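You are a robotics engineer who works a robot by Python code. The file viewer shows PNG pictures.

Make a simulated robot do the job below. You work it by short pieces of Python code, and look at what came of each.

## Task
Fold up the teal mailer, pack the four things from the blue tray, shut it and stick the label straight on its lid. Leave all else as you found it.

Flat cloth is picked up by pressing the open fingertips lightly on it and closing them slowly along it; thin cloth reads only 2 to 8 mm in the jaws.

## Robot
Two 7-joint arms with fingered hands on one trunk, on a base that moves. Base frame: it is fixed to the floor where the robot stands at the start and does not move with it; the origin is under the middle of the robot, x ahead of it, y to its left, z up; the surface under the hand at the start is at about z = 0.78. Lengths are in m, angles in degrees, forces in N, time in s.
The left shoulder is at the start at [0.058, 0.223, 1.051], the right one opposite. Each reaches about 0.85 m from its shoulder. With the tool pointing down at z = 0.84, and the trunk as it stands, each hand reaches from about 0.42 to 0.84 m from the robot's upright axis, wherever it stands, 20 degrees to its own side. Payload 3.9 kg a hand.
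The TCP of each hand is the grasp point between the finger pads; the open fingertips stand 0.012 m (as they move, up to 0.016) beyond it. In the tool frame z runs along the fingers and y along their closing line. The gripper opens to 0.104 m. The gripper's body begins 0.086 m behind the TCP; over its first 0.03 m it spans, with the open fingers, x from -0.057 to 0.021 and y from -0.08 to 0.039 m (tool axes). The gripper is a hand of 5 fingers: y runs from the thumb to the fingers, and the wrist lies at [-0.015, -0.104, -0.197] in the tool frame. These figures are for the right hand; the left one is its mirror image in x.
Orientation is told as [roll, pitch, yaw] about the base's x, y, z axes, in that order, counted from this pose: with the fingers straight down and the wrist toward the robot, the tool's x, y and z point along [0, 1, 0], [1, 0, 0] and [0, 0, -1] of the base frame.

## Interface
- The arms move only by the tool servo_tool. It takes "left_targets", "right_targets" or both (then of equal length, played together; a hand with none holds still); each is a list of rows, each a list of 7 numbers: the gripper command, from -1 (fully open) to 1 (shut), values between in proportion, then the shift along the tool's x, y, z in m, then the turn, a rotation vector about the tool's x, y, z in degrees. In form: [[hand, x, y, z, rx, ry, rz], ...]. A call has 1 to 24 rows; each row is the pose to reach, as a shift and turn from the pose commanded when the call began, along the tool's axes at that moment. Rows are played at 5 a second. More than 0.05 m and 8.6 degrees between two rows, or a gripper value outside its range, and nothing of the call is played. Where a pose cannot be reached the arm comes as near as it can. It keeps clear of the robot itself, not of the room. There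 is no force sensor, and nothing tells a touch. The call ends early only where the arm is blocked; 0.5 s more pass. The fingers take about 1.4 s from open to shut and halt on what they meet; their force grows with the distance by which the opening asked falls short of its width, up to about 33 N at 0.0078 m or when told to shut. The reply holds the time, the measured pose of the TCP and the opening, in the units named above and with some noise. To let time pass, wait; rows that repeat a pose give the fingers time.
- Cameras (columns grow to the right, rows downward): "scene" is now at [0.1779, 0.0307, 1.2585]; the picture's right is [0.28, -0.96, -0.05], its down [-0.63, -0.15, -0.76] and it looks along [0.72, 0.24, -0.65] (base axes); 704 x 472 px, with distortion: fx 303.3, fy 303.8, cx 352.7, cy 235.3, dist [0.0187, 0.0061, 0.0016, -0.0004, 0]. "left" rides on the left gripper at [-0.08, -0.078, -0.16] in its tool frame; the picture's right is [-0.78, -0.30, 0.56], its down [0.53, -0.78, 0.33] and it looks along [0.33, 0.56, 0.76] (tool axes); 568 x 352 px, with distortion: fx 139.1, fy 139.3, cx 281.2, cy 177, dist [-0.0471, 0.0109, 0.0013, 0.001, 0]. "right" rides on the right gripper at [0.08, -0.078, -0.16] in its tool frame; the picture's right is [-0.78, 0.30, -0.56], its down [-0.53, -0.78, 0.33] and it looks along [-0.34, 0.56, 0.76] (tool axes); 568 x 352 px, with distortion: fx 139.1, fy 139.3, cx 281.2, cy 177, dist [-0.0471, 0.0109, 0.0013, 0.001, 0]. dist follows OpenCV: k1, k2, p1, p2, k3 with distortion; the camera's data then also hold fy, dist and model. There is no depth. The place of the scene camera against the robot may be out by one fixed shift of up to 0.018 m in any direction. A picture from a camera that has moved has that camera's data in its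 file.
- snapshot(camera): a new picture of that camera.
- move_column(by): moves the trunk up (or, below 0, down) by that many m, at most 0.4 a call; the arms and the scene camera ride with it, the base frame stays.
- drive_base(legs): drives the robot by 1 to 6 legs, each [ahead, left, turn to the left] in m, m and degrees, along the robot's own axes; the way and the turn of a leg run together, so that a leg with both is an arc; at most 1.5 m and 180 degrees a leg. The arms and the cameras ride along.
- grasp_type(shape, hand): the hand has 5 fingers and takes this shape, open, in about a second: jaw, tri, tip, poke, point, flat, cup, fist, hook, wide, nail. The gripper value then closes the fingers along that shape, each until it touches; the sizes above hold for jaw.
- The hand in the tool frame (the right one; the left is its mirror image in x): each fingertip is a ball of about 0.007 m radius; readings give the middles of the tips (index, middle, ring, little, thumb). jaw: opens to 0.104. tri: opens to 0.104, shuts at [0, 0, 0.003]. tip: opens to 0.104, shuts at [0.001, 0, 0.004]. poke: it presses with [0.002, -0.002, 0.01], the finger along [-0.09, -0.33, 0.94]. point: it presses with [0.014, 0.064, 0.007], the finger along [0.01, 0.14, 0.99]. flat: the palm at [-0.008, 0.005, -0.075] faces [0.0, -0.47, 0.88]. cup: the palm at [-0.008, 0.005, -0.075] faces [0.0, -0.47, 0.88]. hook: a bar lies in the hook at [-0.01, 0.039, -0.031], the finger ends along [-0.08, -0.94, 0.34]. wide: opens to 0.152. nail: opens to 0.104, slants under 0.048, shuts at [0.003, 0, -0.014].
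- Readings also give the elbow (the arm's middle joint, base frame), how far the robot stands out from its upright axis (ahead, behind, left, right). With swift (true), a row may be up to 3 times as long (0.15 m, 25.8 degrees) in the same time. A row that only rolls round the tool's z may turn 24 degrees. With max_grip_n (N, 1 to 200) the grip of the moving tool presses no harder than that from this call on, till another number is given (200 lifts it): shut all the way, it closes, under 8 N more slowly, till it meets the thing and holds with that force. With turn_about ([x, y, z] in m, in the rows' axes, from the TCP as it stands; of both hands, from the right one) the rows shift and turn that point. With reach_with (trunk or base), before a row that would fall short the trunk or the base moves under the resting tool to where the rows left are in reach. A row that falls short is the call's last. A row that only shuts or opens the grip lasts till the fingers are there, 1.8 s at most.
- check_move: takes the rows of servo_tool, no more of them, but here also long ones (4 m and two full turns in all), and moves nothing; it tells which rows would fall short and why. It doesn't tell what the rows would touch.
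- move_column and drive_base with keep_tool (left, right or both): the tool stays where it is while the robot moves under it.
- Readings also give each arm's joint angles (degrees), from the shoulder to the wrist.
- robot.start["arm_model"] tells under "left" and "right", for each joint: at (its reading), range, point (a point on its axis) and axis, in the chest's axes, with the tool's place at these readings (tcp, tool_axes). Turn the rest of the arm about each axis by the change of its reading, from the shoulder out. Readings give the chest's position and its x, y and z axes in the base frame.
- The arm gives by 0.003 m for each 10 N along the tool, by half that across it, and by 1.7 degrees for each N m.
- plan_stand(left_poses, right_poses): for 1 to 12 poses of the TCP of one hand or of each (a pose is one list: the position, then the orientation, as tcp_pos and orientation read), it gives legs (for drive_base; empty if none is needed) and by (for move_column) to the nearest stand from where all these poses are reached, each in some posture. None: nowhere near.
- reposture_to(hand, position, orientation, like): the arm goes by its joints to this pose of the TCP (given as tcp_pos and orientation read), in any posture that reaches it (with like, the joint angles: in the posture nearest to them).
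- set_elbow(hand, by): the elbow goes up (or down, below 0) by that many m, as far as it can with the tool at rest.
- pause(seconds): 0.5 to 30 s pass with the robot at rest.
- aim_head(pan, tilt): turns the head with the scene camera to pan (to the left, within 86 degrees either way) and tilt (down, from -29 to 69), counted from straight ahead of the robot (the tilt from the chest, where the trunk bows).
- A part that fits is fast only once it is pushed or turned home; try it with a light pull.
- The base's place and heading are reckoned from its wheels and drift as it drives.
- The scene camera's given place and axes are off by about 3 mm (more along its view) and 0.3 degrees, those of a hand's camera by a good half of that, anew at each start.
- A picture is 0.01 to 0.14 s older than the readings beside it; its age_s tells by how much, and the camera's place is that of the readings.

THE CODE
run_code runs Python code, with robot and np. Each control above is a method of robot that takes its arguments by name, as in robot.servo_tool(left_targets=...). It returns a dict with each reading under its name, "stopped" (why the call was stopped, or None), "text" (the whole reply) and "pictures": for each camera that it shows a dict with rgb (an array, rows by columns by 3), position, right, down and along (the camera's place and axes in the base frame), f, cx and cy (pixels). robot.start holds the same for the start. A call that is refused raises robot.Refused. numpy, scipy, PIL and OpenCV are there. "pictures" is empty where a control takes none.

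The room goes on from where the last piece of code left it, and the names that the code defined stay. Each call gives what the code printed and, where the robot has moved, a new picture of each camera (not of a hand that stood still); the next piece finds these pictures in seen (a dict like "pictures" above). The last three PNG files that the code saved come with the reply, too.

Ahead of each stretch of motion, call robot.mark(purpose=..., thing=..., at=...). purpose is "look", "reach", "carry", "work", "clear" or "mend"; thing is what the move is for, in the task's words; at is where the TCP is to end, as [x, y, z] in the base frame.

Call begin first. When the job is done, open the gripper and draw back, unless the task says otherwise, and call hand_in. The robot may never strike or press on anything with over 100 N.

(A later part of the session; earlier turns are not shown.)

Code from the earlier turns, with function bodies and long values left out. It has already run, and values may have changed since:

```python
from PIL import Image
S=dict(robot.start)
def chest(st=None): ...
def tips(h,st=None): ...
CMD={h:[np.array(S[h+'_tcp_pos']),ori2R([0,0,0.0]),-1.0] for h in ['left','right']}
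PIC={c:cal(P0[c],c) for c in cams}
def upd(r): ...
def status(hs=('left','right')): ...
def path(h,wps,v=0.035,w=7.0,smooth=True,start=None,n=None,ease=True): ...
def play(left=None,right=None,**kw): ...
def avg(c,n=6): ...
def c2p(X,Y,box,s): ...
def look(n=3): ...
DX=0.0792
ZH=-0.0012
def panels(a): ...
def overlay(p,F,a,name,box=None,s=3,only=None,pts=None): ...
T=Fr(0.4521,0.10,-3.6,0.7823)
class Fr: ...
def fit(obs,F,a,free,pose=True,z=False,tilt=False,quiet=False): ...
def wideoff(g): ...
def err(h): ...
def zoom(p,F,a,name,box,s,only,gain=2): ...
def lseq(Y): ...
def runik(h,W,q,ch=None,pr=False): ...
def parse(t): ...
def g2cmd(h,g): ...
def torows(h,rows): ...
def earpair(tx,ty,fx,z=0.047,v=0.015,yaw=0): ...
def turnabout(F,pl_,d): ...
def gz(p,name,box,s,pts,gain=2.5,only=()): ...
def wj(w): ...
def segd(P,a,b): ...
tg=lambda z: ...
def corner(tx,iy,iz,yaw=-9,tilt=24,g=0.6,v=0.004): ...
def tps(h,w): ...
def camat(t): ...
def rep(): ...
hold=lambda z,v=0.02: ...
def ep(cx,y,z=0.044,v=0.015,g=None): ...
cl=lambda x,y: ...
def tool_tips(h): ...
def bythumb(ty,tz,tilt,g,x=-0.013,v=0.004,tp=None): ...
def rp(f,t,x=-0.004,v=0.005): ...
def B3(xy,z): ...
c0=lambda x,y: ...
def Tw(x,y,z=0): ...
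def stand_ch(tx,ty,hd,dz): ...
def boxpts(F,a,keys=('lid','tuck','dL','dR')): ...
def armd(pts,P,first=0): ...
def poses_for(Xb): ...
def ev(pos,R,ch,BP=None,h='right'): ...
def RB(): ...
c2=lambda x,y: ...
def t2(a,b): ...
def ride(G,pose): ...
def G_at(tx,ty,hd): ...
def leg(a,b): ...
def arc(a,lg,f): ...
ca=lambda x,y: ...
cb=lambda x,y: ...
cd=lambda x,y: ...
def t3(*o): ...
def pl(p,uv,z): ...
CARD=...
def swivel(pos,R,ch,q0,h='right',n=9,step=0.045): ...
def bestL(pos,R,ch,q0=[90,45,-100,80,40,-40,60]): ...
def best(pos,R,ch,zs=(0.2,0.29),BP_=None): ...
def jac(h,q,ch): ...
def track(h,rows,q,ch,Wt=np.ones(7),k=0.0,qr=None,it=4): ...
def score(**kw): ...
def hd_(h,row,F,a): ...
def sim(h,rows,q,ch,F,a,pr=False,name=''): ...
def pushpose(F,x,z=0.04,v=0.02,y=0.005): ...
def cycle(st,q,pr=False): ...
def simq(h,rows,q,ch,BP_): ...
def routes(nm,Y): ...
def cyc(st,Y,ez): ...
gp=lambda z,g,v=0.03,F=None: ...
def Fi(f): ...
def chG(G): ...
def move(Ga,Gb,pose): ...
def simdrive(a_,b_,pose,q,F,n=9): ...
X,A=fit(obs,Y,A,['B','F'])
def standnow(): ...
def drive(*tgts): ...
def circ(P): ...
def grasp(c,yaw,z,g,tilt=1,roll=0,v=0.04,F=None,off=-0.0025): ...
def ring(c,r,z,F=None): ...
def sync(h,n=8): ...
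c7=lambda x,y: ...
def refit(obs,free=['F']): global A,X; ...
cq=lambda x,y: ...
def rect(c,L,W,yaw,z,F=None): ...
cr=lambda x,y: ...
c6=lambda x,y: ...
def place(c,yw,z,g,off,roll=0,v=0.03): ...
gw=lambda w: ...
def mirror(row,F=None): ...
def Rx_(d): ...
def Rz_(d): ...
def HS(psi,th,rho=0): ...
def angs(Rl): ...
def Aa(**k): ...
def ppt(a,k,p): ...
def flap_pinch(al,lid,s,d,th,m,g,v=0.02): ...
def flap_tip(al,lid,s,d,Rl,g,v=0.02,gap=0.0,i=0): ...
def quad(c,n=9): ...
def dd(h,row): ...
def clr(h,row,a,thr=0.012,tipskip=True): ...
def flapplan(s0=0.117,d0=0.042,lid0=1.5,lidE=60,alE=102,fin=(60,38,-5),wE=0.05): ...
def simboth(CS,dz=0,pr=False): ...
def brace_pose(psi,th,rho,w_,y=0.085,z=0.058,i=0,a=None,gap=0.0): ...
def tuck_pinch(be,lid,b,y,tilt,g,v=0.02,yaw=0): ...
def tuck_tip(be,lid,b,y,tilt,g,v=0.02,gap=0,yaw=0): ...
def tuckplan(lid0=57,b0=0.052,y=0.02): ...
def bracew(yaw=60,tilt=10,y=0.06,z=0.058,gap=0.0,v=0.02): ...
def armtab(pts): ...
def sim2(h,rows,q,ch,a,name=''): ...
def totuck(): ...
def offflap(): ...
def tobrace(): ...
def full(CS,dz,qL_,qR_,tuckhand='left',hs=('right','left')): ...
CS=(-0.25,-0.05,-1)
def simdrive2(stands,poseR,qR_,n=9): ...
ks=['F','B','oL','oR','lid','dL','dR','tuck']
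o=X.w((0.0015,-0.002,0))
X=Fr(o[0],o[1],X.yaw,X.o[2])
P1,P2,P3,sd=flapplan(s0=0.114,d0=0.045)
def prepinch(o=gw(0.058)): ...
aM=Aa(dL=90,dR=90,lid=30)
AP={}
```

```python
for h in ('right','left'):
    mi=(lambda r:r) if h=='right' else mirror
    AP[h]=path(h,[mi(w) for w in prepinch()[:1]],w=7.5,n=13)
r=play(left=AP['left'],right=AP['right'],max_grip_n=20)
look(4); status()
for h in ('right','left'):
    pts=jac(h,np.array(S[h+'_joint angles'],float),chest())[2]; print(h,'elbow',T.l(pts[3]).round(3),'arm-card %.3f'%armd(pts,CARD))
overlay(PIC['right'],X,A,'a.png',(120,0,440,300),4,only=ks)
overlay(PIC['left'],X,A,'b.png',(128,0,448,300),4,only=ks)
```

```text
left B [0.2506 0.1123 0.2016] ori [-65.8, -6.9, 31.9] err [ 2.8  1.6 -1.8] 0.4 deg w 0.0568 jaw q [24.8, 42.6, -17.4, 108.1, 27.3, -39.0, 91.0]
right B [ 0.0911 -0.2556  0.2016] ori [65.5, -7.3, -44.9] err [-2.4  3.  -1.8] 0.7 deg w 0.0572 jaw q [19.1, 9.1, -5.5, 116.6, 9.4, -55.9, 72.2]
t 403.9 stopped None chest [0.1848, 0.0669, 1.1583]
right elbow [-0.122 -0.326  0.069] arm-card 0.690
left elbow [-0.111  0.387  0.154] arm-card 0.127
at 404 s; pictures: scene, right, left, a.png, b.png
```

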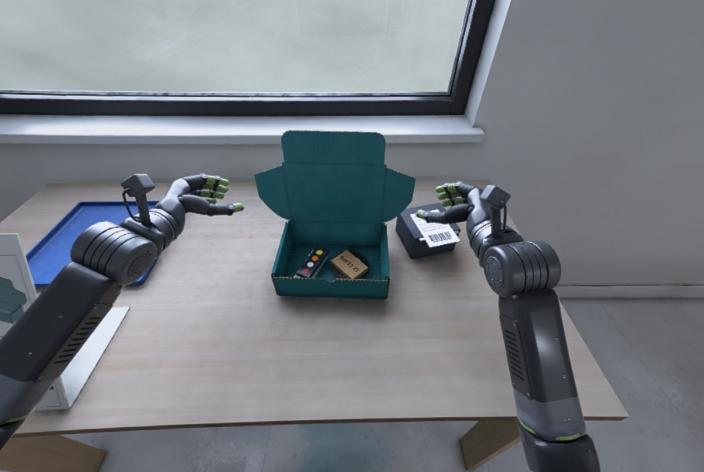

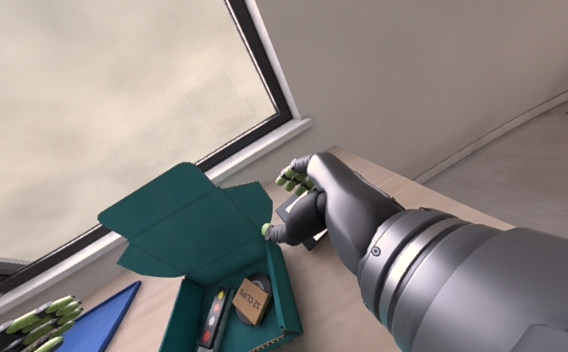

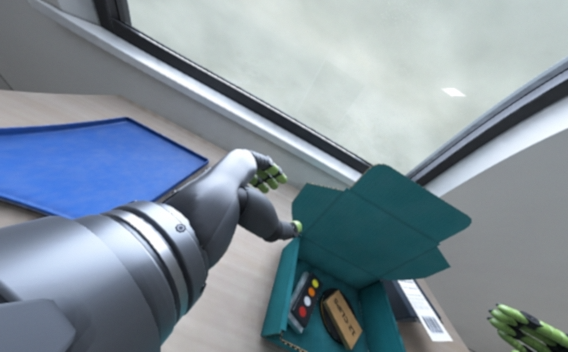

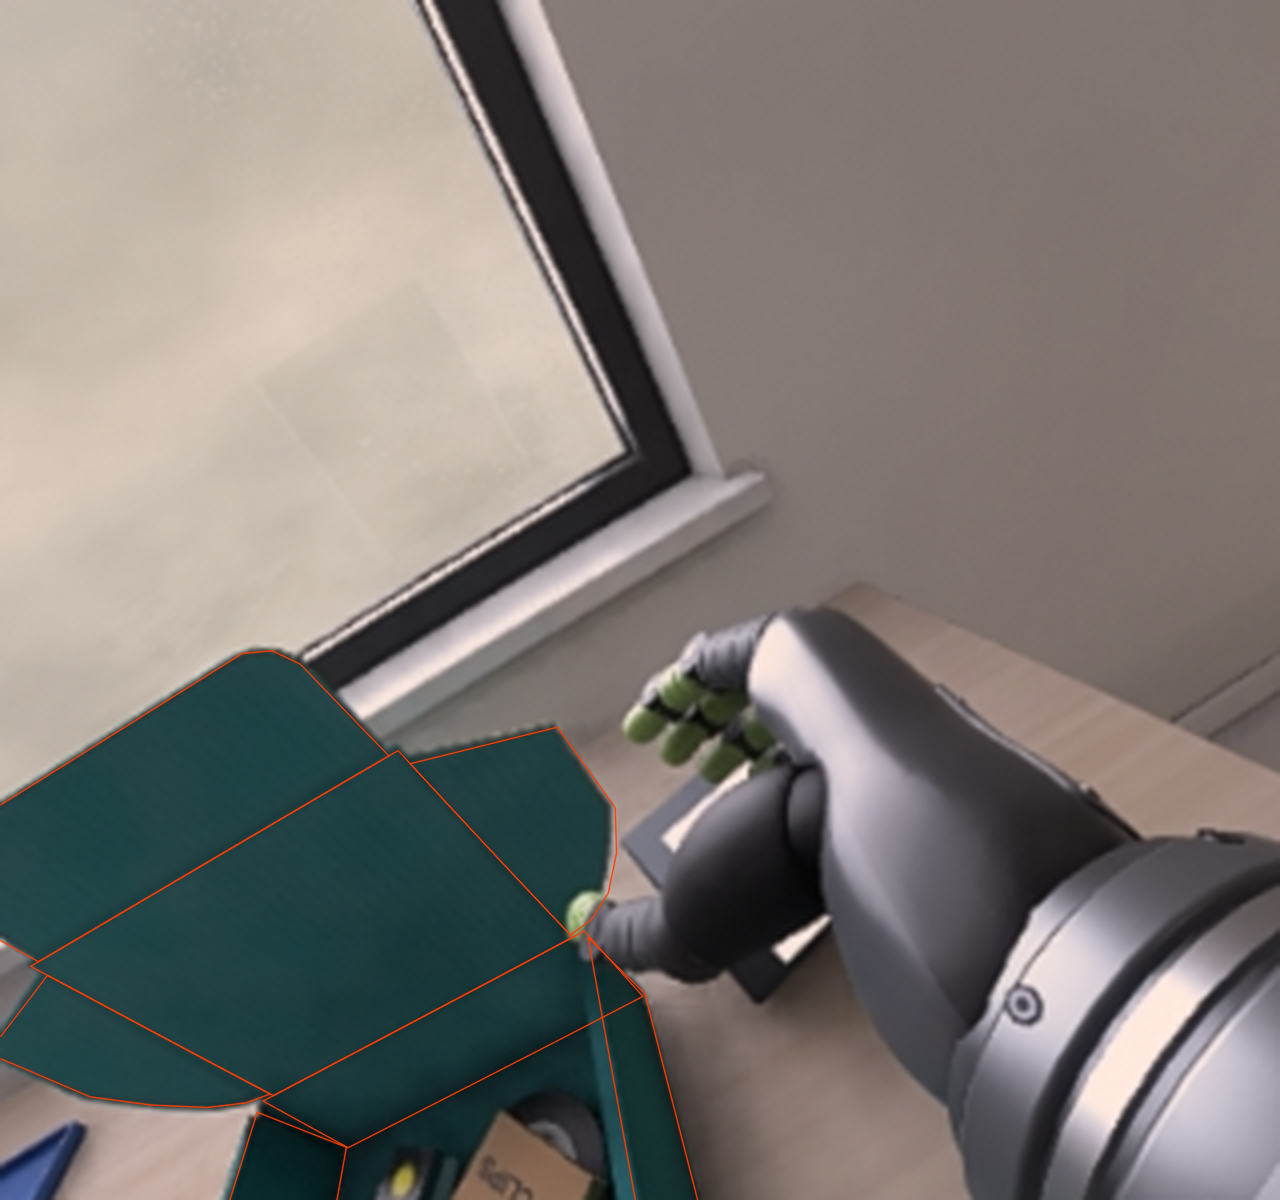

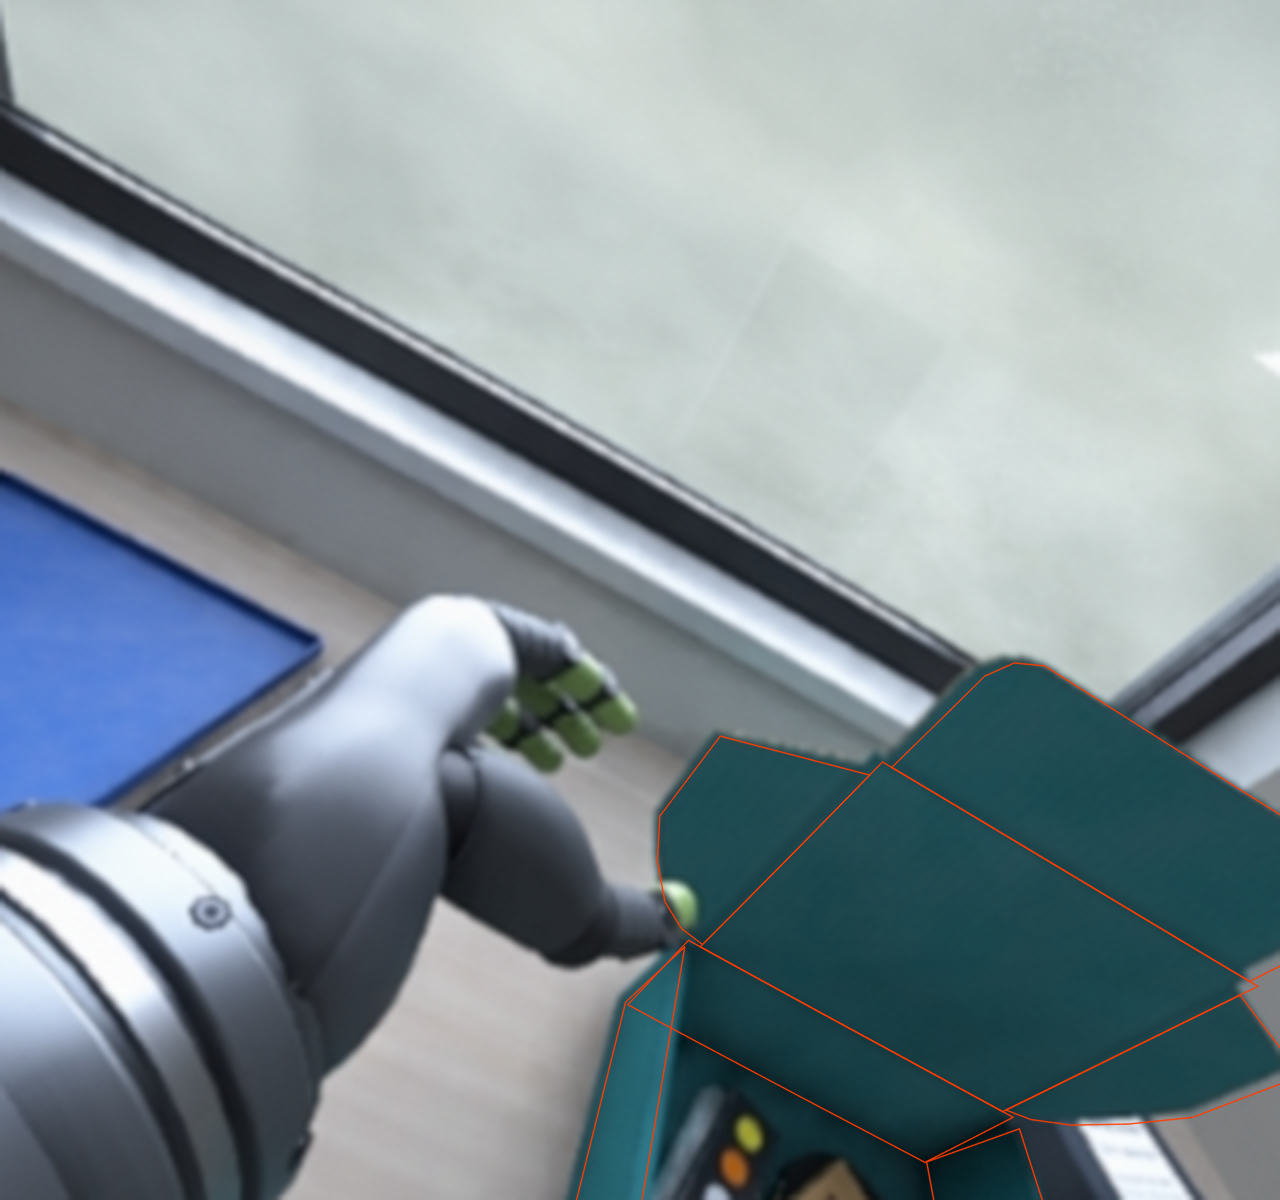

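```python
print(sync('left'),sync('right'))
for h in ('right','left'):
    mi=(lambda r:r) if h=='right' else mirror
    q0=np.array(S[h+'_joint angles'],float); z0=jac(h,q0,chest())[2][3][2]
    for q,e,pts in swivel(CMD[h][0],CMD[h][1],chest(),q0,h=h,n=2):
        print('-- dz %.3f'%(pts[3][2]-z0),q.round().astype(int))
        q=sim2(h,path(h,[mi(w) for w in prepinch()[1:]])+[mi(r) for r,a in P1+P2+P3],q,chest(),aM,'fold')
```

```text
[ 2.2  2.6 -2.4] [-1.6  3.1 -1.6]
-- dz 0.010 [ 20 -16  12 116  10 -60  42]
r fold           31 rows e14 margin 2 arm-card 57 arm-table 12 arm-lid 12 hand-card 52 hand-disp 8 dq 9 [  9  -4 -12 120   2 -63  58] elbow [-0.18 -0.25  0.05]
-- dz -0.004 [ 19  -4   3 116  10 -58  57]
r fold           31 rows e6 margin 2 arm-card 57 arm-table 11 arm-lid 12 hand-card 52 hand-disp 8 dq 9 [  9  -3 -13 120   2 -63  58] elbow [-0.18 -0.25  0.05]
-- dz -0.001 [ 19   8  -6 116   8 -56  73]
r fold           31 rows e0 margin 11 arm-card 57 arm-table 11 arm-lid 12 hand-card 52 hand-disp 8 dq 10 [ 11   6 -19 120   1 -63  70] elbow [-0.16 -0.3   0.05]
-- dz 0.018 [ 21  20 -15 116   6 -54  88]
r fold           31 rows e0 margin 22 arm-card 57 arm-table 11 arm-lid 12 hand-card 52 hand-disp 8 dq 11 [ 16  17 -29 120   1 -63  85] elbow [-0.14 -0.36  0.07]
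-- dz 0.049 [ 26  31 -25 116   4 -53 104]
r fold           31 rows e0 margin 24 arm-card 57 arm-table 12 arm-lid 12 hand-card 52 hand-disp 8 dq 11 [ 23  27 -39 120   1 -62  99] elbow [-0.11 -0.41  0.1 ]
-- dz -0.063 [ 21  21   2 107  33 -50  62]
l fold           31 rows e0 margin 25 arm-card 11 arm-table 11 arm-lid 12 hand-card 7 hand-disp 28 dq 10 [ 12  23 -11 118  25 -57  65] elbow [-0.15  0.29  0.08]
-- dz -0.035 [ 22  33  -8 107  31 -44  76]
l fold           31 rows e0 margin 25 arm-card 9 arm-table 12 arm-lid 12 hand-card 7 hand-disp 28 dq 13 [ 16  35 -22 118  23 -51  80] elbow [-0.14  0.35  0.11]
-- dz 0.000 [ 25  43 -18 107  27 -38  91]
l fold           31 rows e0 margin 25 arm-card 8 arm-table 14 arm-lid 12 hand-card 7 hand-disp 28 dq 16 [ 23  45 -34 118  19 -47  95] elbow [-0.12  0.39  0.15]
-- dz 0.037 [ 30  51 -29 107  22 -34 105]
l fold           31 rows e0 margin 25 arm-card 7 arm-table 16 arm-lid 12 hand-card 7 hand-disp 28 dq 19 [ 31  51 -46 118  15 -44 107] elbow [-0.11  0.42  0.19]
-- dz 0.072 [ 37  57 -40 107  15 -32 119]
l fold           31 rows e0 margin 25 arm-card 7 arm-table 18 arm-lid 12 hand-card 7 hand-disp 28 dq 19 [ 34  53 -51 118  14 -44 111] elbow [-0.1   0.42  0.2 ]
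at 404 s; pictures: none, as the robot has not moved
```

```python
r=upd(robot.set_elbow(hand='left',by=-0.05)); r=upd(robot.set_elbow(hand='right',by=0.03)); print(S['left_joint angles'],S['right_joint angles'])
for h in ('right','left'):
    mi=(lambda r:r) if h=='right' else mirror
    AP[h]=path(h,[mi(w) for w in prepinch()[1:]],n=7)
r=play(left=AP['left'],right=AP['right'])
look(4); status()
for h in ('right','left'):
    pts=jac(h,np.array(S[h+'_joint angles'],float),chest())[2]; print(h,'elbow',T.l(pts[3]).round(3),'arm-card %.3f'%armd(pts,CARD),X.l(tips(h)).round(4).tolist())
overlay(PIC['right'],X,A,'a.png',(190,120,360,300),6,only=ks)
overlay(PIC['left'],X,A,'b.png',(208,120,378,300),6,only=ks)
```

```text
[21.4, 29.0, -4.3, 108.2, 31.7, -46.4, 71.9] [22.6, 25.2, -18.2, 116.6, 6.3, -53.4, 93.8]
left B [0.2915 0.0446 0.1925] ori [-68.9, -1.7, 17.5] err [-0.5  0.3  1.1] 0.4 deg w 0.0568 jaw q [37.6, 29.2, -16.0, 84.8, 60.7, -40.6, 51.4]
right B [ 0.1739 -0.2467  0.1901] ori [69.0, -1.8, -30.3] err [ 2.9 -2.5 -1.3] 0.6 deg w 0.0573 jaw q [38.1, 27.4, -27.4, 92.8, 35.6, -37.4, 79.9]
t 407.7 stopped None chest [0.1861, 0.0659, 1.1581]
right elbow [-0.047 -0.42   0.143] arm-card 0.700 [[0.119, -0.1656, 0.1943], [0.1175, -0.1724, 0.1769], [0.1143, -0.1812, 0.1632], [0.11, -0.1989, 0.1537], [0.052, -0.1411, 0.1861]]
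left elbow [-0.04   0.323  0.148] arm-card 0.114 [[0.1165, 0.1656, 0.1955], [0.1141, 0.1715, 0.1802], [0.1117, 0.1806, 0.166], [0.1051, 0.1969, 0.1558], [0.0481, 0.1384, 0.1877]]
at 408 s; pictures: scene, right, left, a.png, b.png
```

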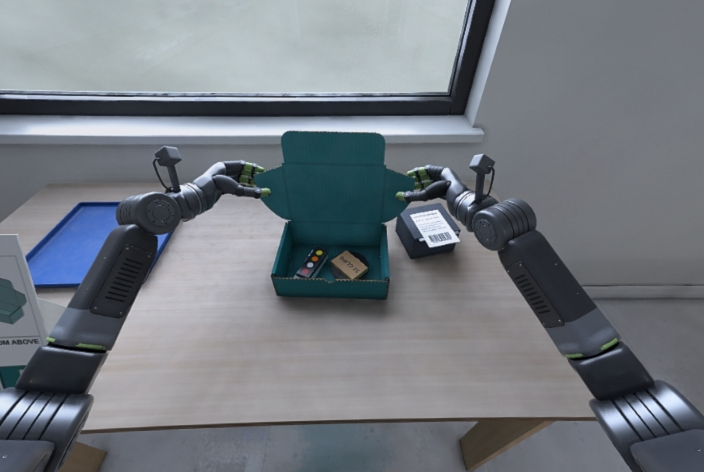

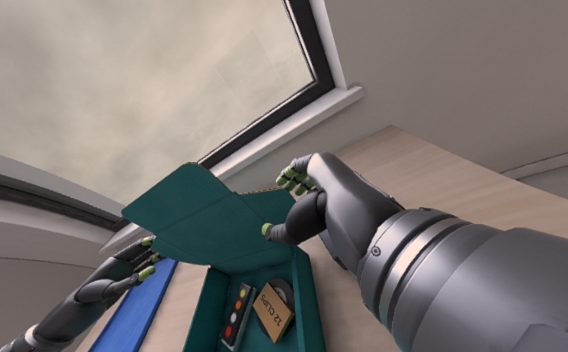

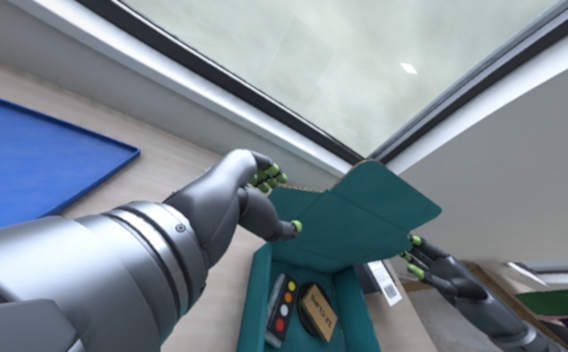

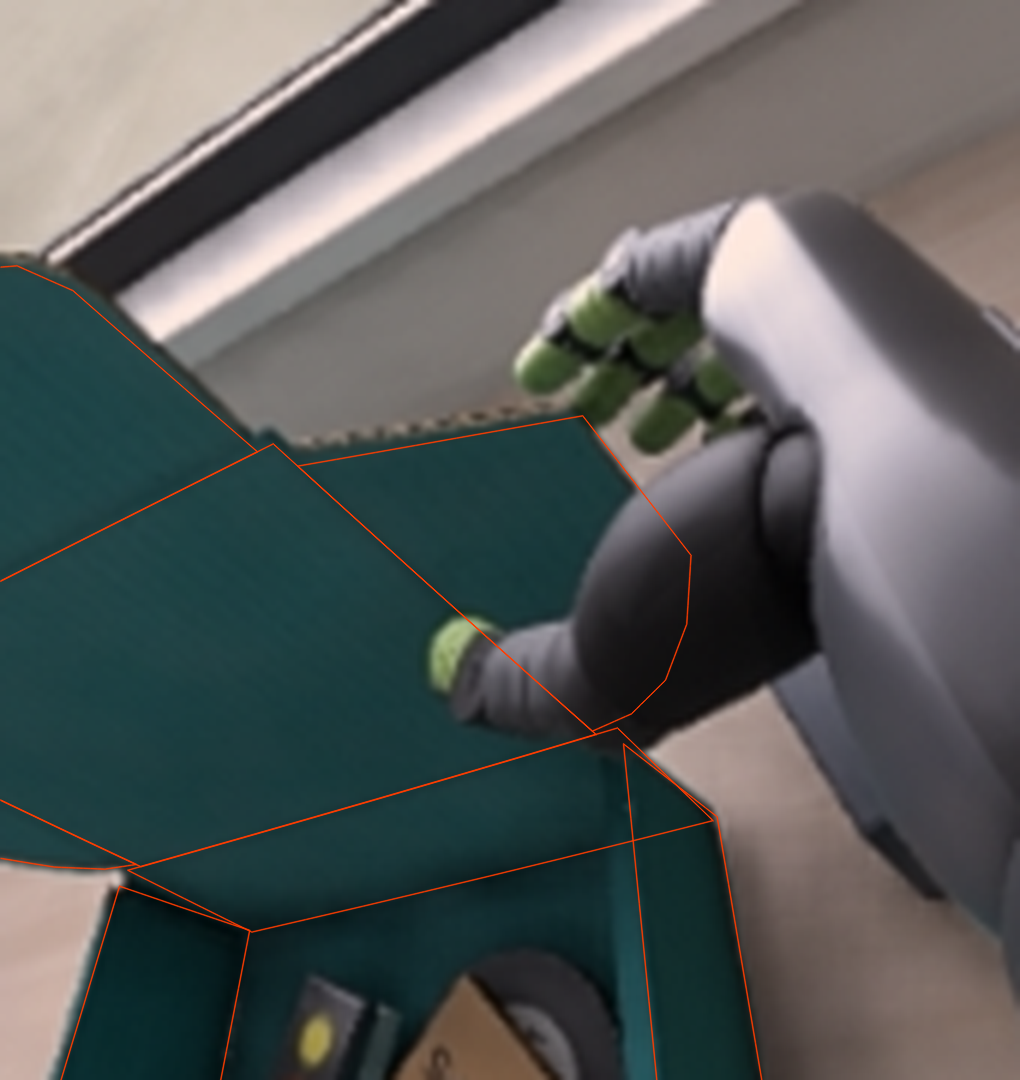

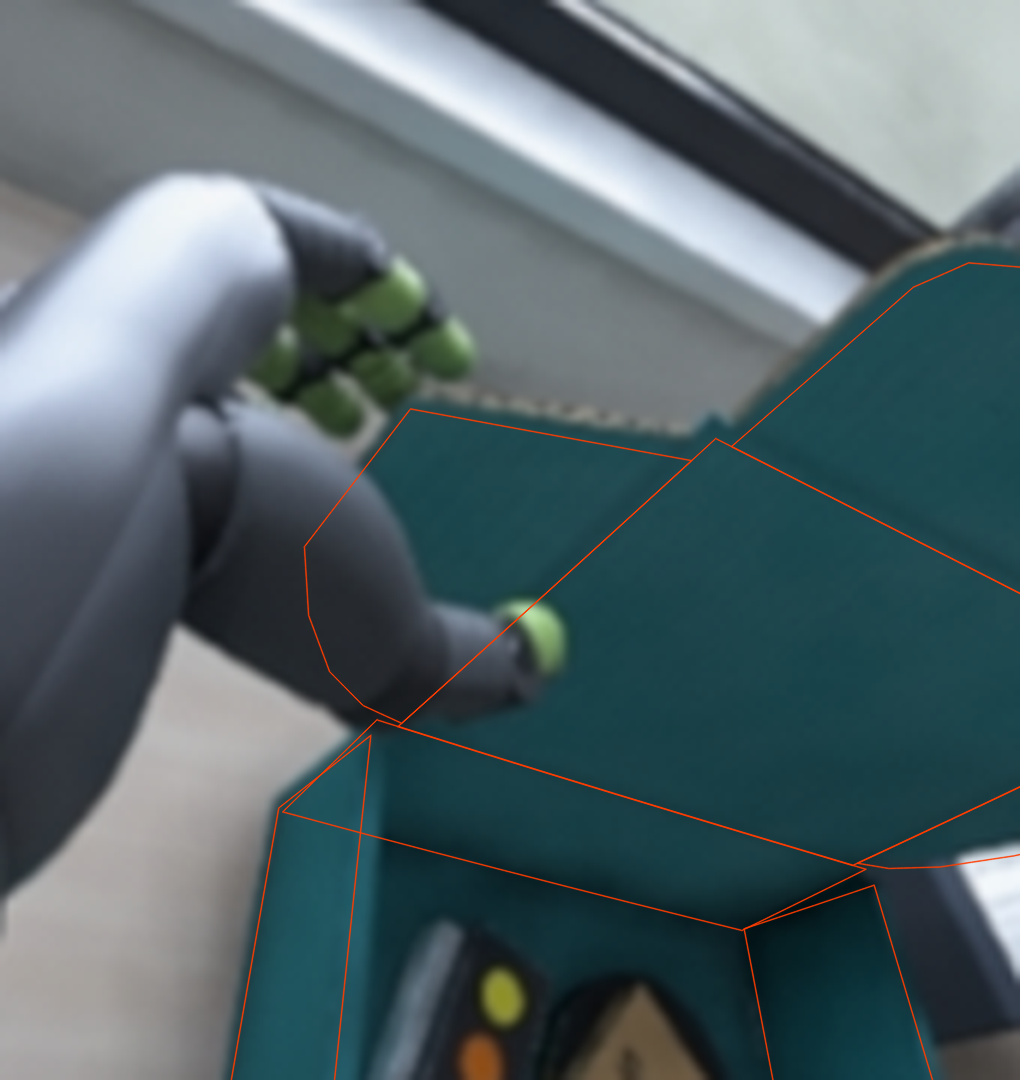

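```python
robot.mark(purpose='work',thing='dust flaps of the mailer: fold them in',at=[float(v) for v in P2[-1][0][0]])
def both(rows,**kw): return play(right=[r[:3] for r in rows],left=[mirror(r)[:3] for r in rows],**kw)
row=P1[0][0]
cl=[(row[0]+X.R@np.array([-0.003*(1-f),0,0]),row[1],gw(w_)) for f,w_ in ((0.3,0.044),(0.6,0.030),(1,0.016))]+[(row[0],row[1],1.0)]
r=both(cl); print(S['left_width'],S['right_width'])
def rep(a,box=(250,110,420,310),s=5):
    look(3)
    for h in ('left','right'): print(h,'w',S[h+'_width'],'err',(X.R.T@err(h)*1000).round(1),X.l(tips(h))[[0,1,4]].round(3).tolist())
    overlay(PIC['scene'],X,a,'s.png',box,s,only=ks)
    overlay(PIC['right'],X,a,'a.png',(170,110,380,330),5,only=ks); overlay(PIC['left'],X,a,'b.png',(188,110,398,330),5,only=ks)
rep(P1[0][1])
```

```text
0.0 0.0
left w 0.0 err [-1.1 -0.9  0.7] [[0.091, 0.149, 0.199], [0.089, 0.159, 0.179], [0.079, 0.149, 0.191]]
right w 0.0 err [1.2 0.6 1.1] [[0.091, -0.151, 0.194], [0.09, -0.158, 0.179], [0.079, -0.149, 0.188]]
at 412 s; pictures: scene, right, left, s.png, a.png, b.png
```

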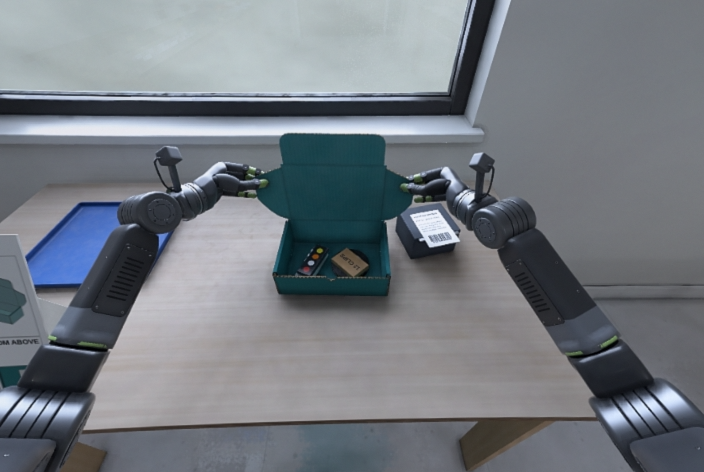

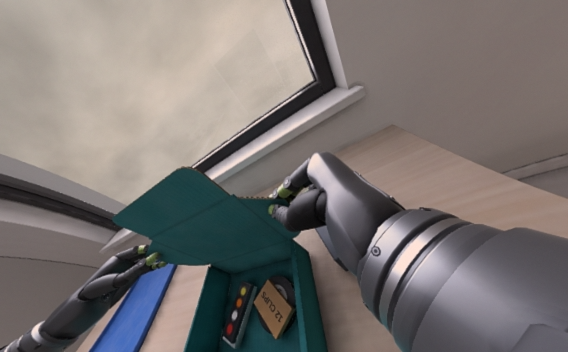

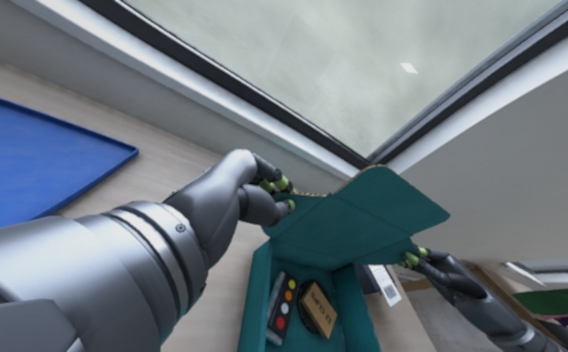

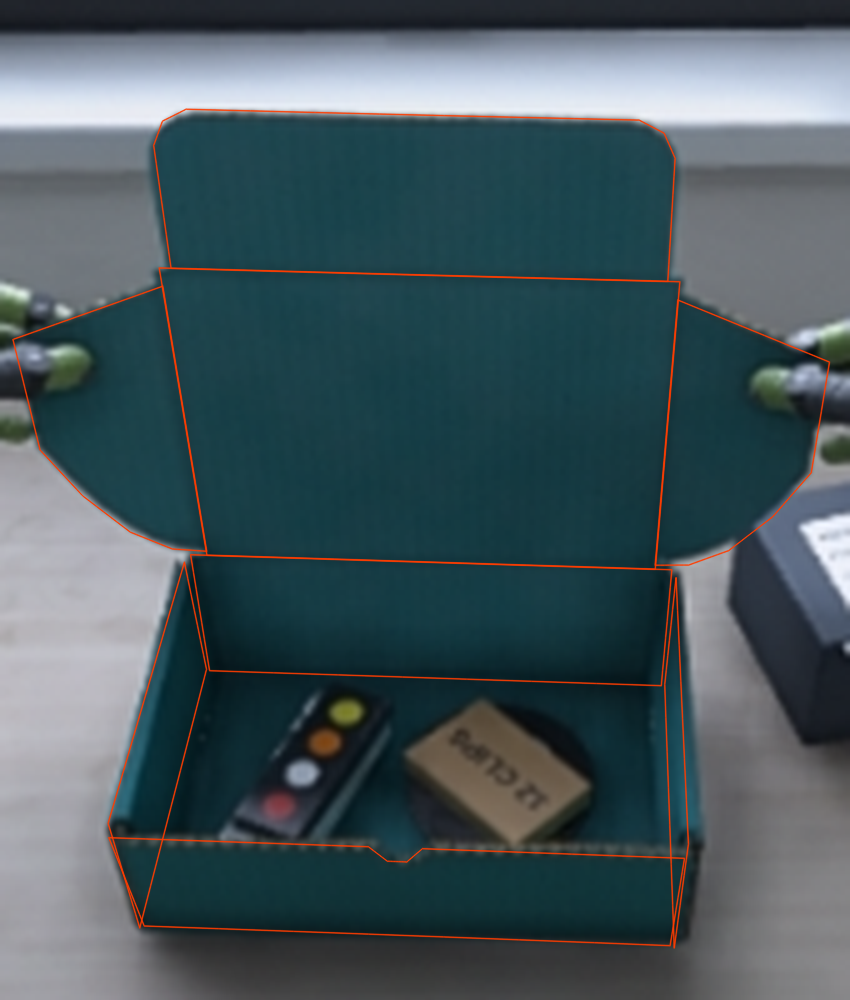

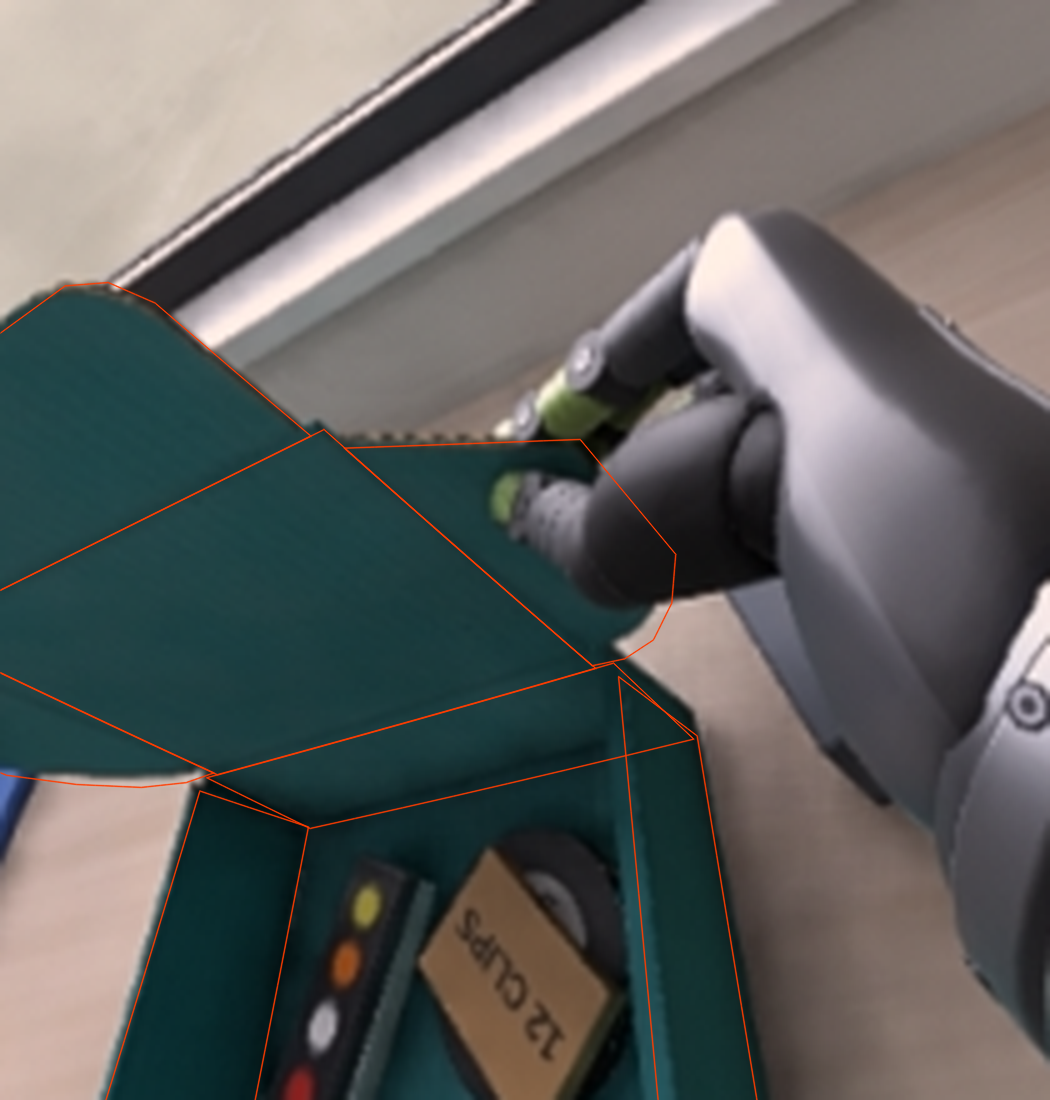

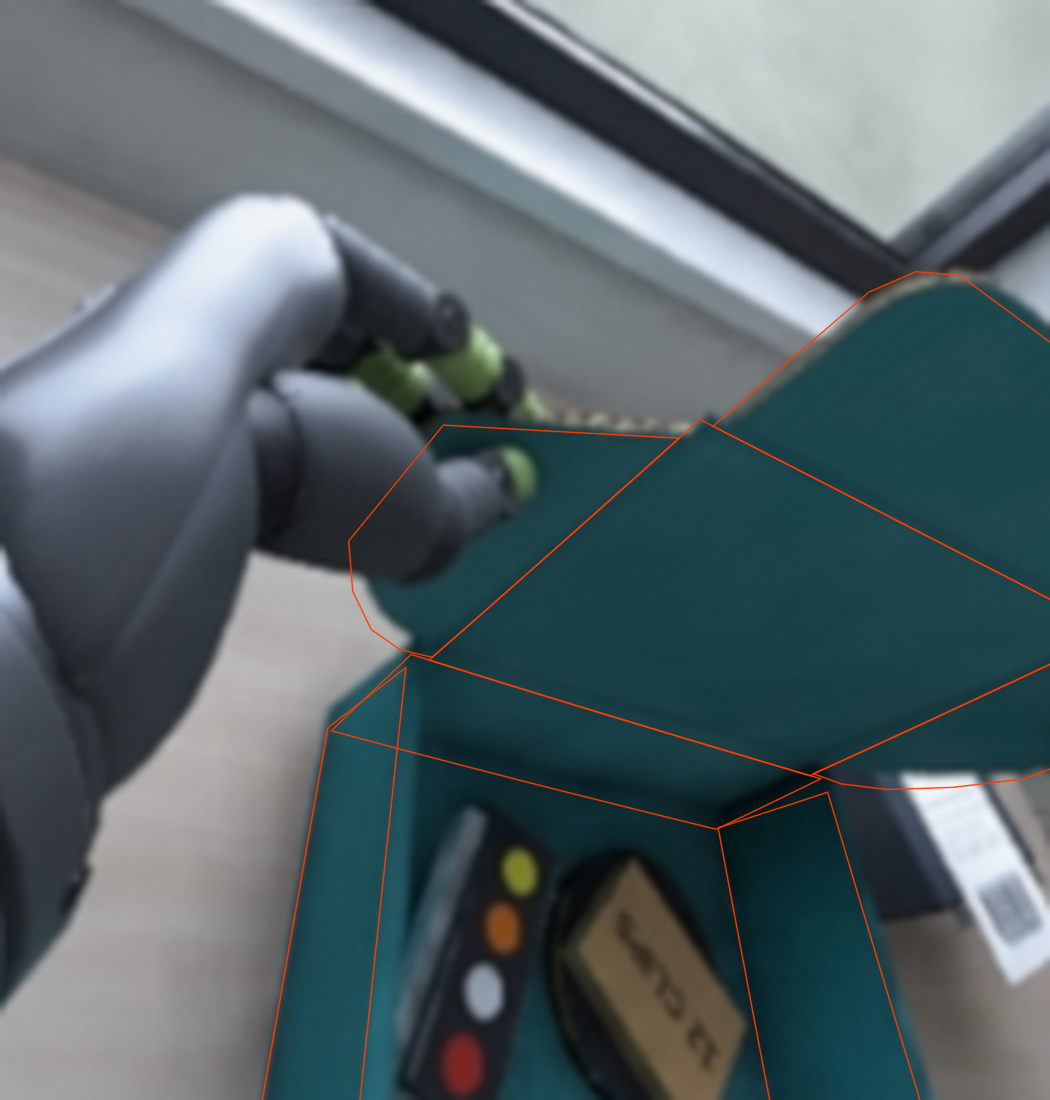

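```python
avg('scene',8)
def enhg(p,name,box,s,gain=1.8):
    im=Image.fromarray(np.clip((p['rgb']/255.)**0.7*255*gain/1.4,0,255).astype(np.uint8)).crop(box); im.resize((int(im.width*s),int(im.height*s)),Image.LANCZOS).save(name)
enhg(PIC['scene'],'s.png',(250,120,420,305),6)
enhg(PIC['right'],'a.png',(100,150,340,352),5); enhg(PIC['left'],'b.png',(228,150,468,352),5)
```

```text
at 412 s; pictures: s.png, a.png, b.png
```

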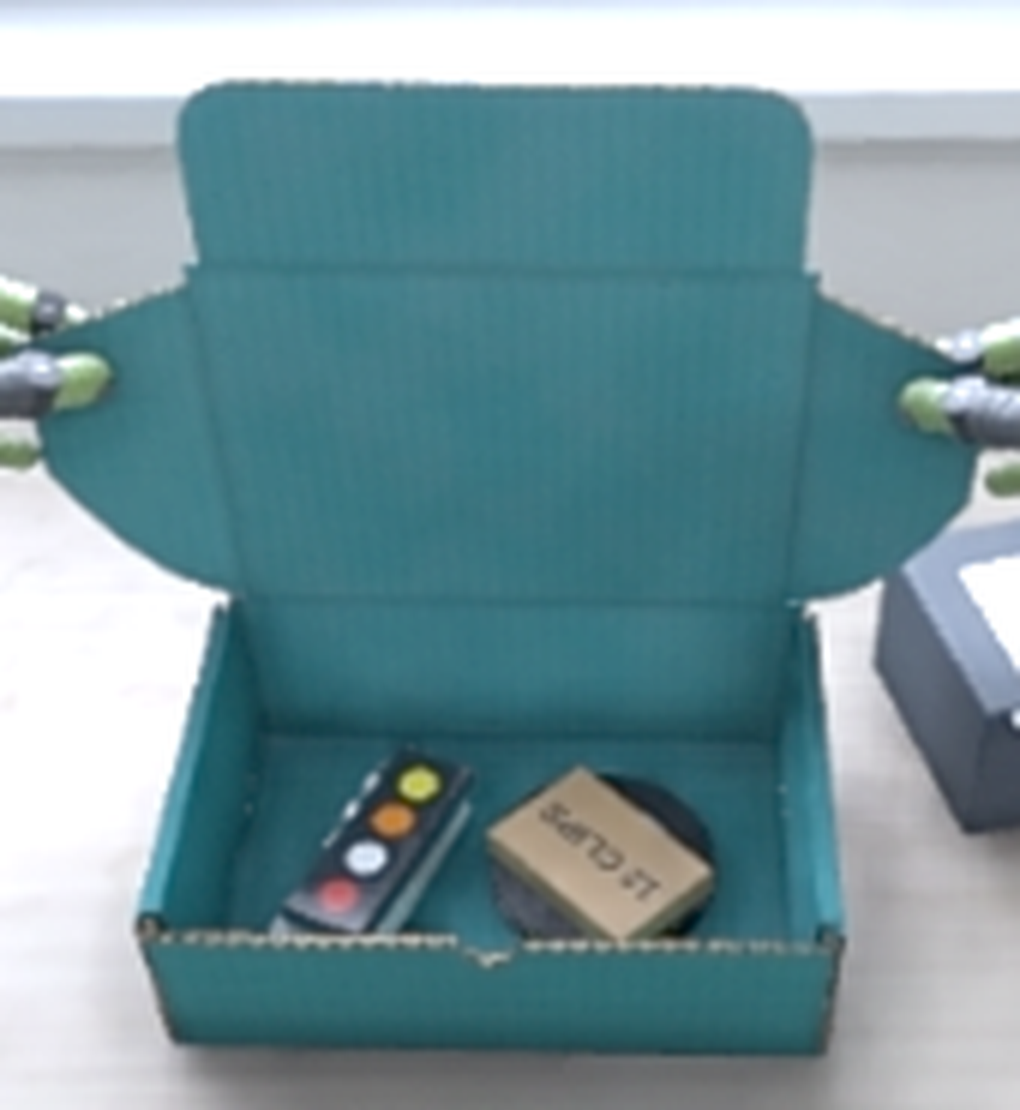

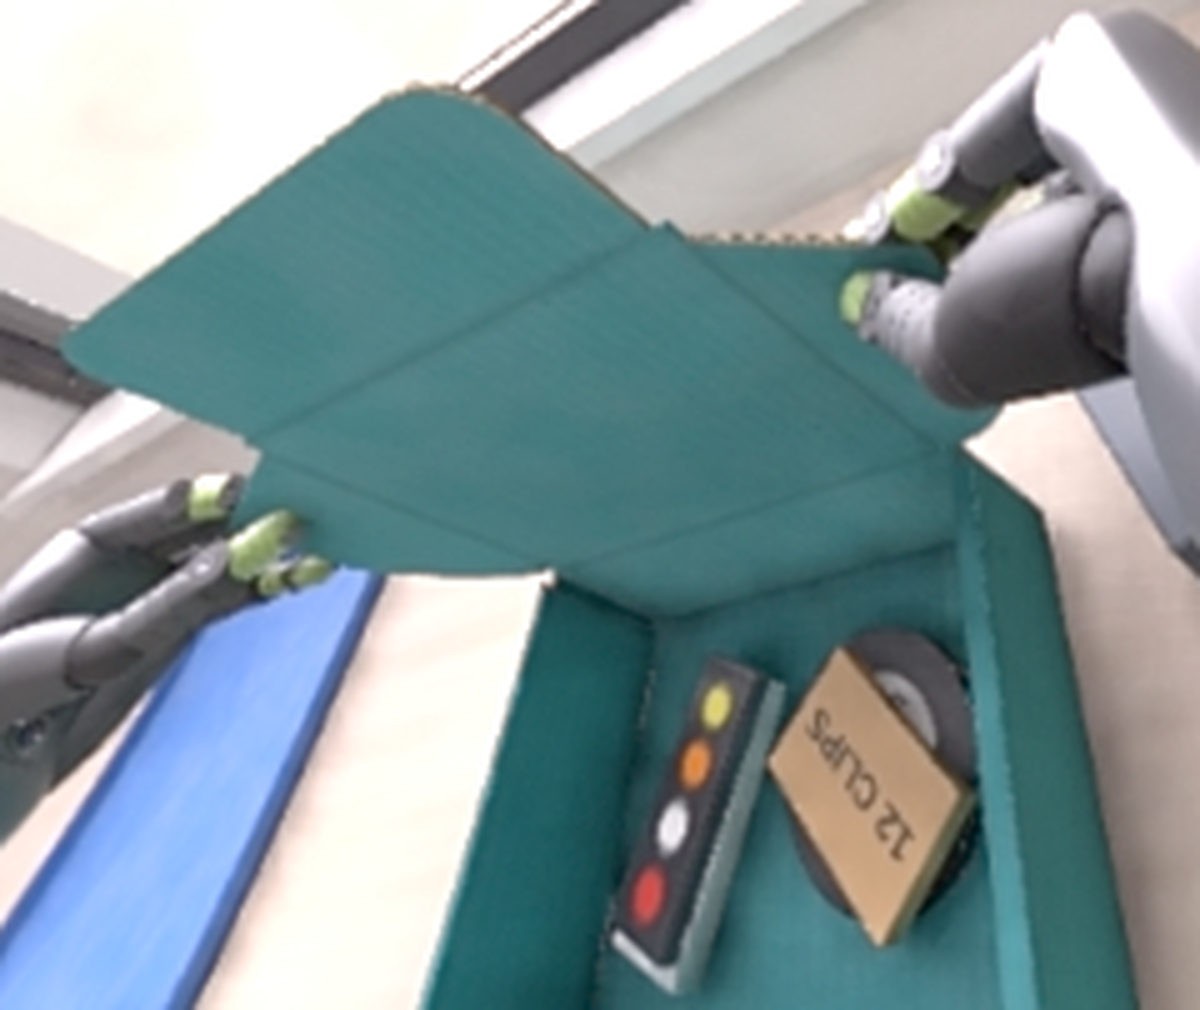

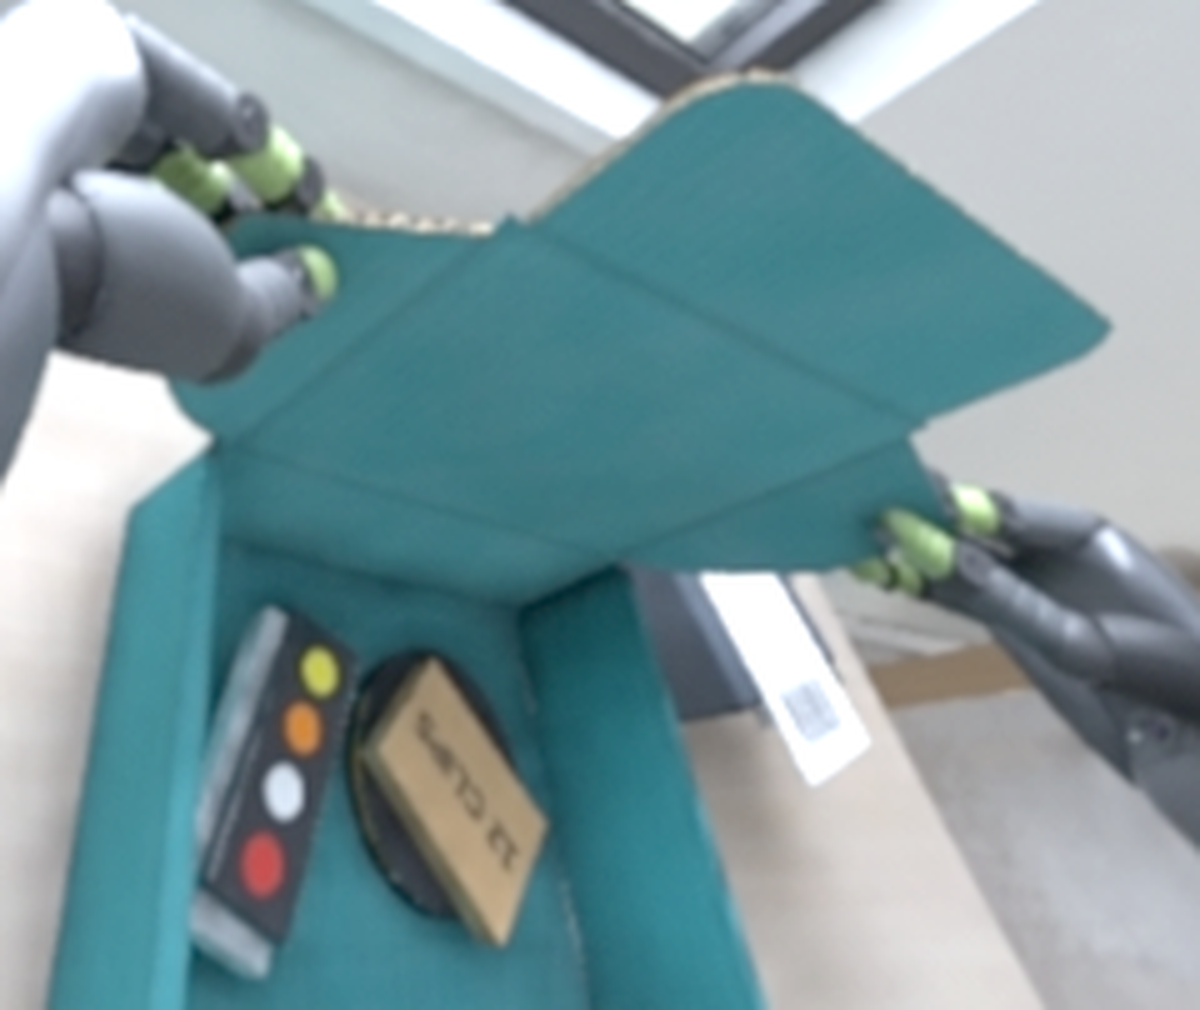

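```python
ps,pr_,pl_=PIC['scene'],PIC['right'],PIC['left']
cs_=lambda x,y:c2p(x,y,(250,120),6); cr_=lambda x,y:c2p(x,y,(100,150),5); cl_=lambda x,y:c2p(x,y,(228,150),5)
for nm,o_ in (('lid top L',((ps,cs_(186,266)),(pr_,cr_(243,442)),(pl_,cl_(511,215)))),('lid top R',((ps,cs_(818,273)),(pr_,cr_(667,224)),(pl_,cl_(928,424)))),('hinge L',((ps,cs_(238,597)),(pr_,cr_(543,570)),(pl_,cl_(228,441)))),('hinge R',((ps,cs_(790,603)),(pr_,cr_(946,446)),(pl_,cl_(607,557))))):
    v=t3(*o_); print(nm,v, )
obs=[(ps,cs_(186,266),'lid',(0.3085,0.109)),(pr_,cr_(243,442),'lid',(0.3085,0.109)),(pl_,cl_(511,215),'lid',(0.3085,0.109)),
(ps,cs_(818,273),'lid',(0.3085,-0.109)),(pr_,cr_(667,224),'lid',(0.3085,-0.109)),(pl_,cl_(928,424),'lid',(0.3085,-0.109)),
(ps,cs_(238,597),'lid',(0.1545,0.109)),(pr_,cr_(543,570),'lid',(0.1545,0.109)),(pl_,cl_(228,441),'lid',(0.1545,0.109)),
(ps,cs_(790,603),'lid',(0.1545,-0.109)),(pr_,cr_(946,446),'lid',(0.1545,-0.109)),(pl_,cl_(607,557),'lid',(0.1545,-0.109)),
(ps,cs_(489,965),'F',(-0.1435,0)),(ps,cs_(172,1042),'base',(-DX-0.002,0.1215,-0.002)),(ps,cs_(824,1054),'base',(-DX-0.002,-0.1215,-0.002)),
(pr_,cr_(653,618),'base',(DX-0.001,0.1115)),(pl_,cl_(520,606),'base',(DX-0.001,-0.1115))]
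X2,A2=fit(obs,X,A,['lid','B'],z=True)
print(X.l(X2.o),X2.yaw-X.yaw)
X3,A3=fit(obs,X,A,['lid'],z=True,tilt=True)
```

```text
lid top L ([0.4177, 0.0851, 0.2343], [[-0.5, -1.1], [0.6, -0.2], [-0.1, 1.6]])
lid top R ([0.4103, -0.1343, 0.2341], [[-0.1, -0.7], [-0.1, -0.6], [-0.5, 1.0]])
hinge L ([0.4135, 0.0893, 0.0853], [[-0.8, -1.3], [1.0, 0.1], [0.1, 1.1]])
hinge R ([0.4088, -0.1351, 0.0782], [[-0.2, 0.5], [-0.1, -0.3], [0.3, -0.2]])
pose [0.777  0.0584 0.7865] T [ 0.3268 -0.0211  0.0042] yaw -5.46 pitch 0.0 roll 0.0 {'lid': 3.9, 'B': 85.1} res [-0.6, -1.4, 0.2, -0.3, 0.3, 1.4, -0.8, -1.2, -1.3, -0.7, -0.4, 0.6, 1.2, -0.4, 3.6, -0.5, 0.9, 1.8, -1.0, -0.1, -1.8, 0.0, 0.7, -0.2, -0.5, -1.8, -0.8, 1.0, 0.1, 0.8, 1.5, 0.2, -1.7, 0.4]
[ 0.00533653 -0.00114263  0.0042029 ] 1.395780337757488
pose [0.7781 0.059  0.7852] T [ 0.3279 -0.0205  0.0029] yaw -5.34 pitch 1.0 roll 0.4 {'lid': 3.2} res [-0.4, -1.6, -0.1, -0.4, 1.1, 1.3, -0.5, -1.0, -0.7, -0.7, -0.6, 0.7, 1.0, -0.6, 3.3, -0.5, 0.9, 1.6, -1.2, 0.0, -1.8, 0.0, 0.4, -0.3, -0.5, -1.0, -0.8, 1.2, -0.3, 1.1, 1.2, -0.1, -2.1, -0.1]
at 412 s; pictures: none, as the robot has not moved
```

```python
Xold=X; X=Fr(X2.o[0],X2.o[1],X2.yaw,Xold.o[2]+0.003); A['lid']=3.7
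PIN={}
for h in ('right','left'):
    c=CMD[h] if h=='right' else mirror(CMD[h])
    p=X.l(c[0]+c[1]@np.array([0,0,0.003])); M=panels(A)['lid'][0]; q=M[:3,:3].T@(p-M[:3,3]); s=q[0]-0.1545; dy=-q[1]-0.109; dz=q[2]-ZH
    PIN[h]=(s,np.hypot(dy,dz),np.degrees(np.arctan2(dz,dy))); print(h,np.round(PIN[h],4),angs(X.R.T@c[1]).round(1))
```

```text
right [ 0.111   0.0467 15.0333] [63.9 20.9 -1.8]
left [0.1112 0.0438 6.1073] [66.7 20.9 -1.8]
at 412 s; pictures: none, as the robot has not moved
```

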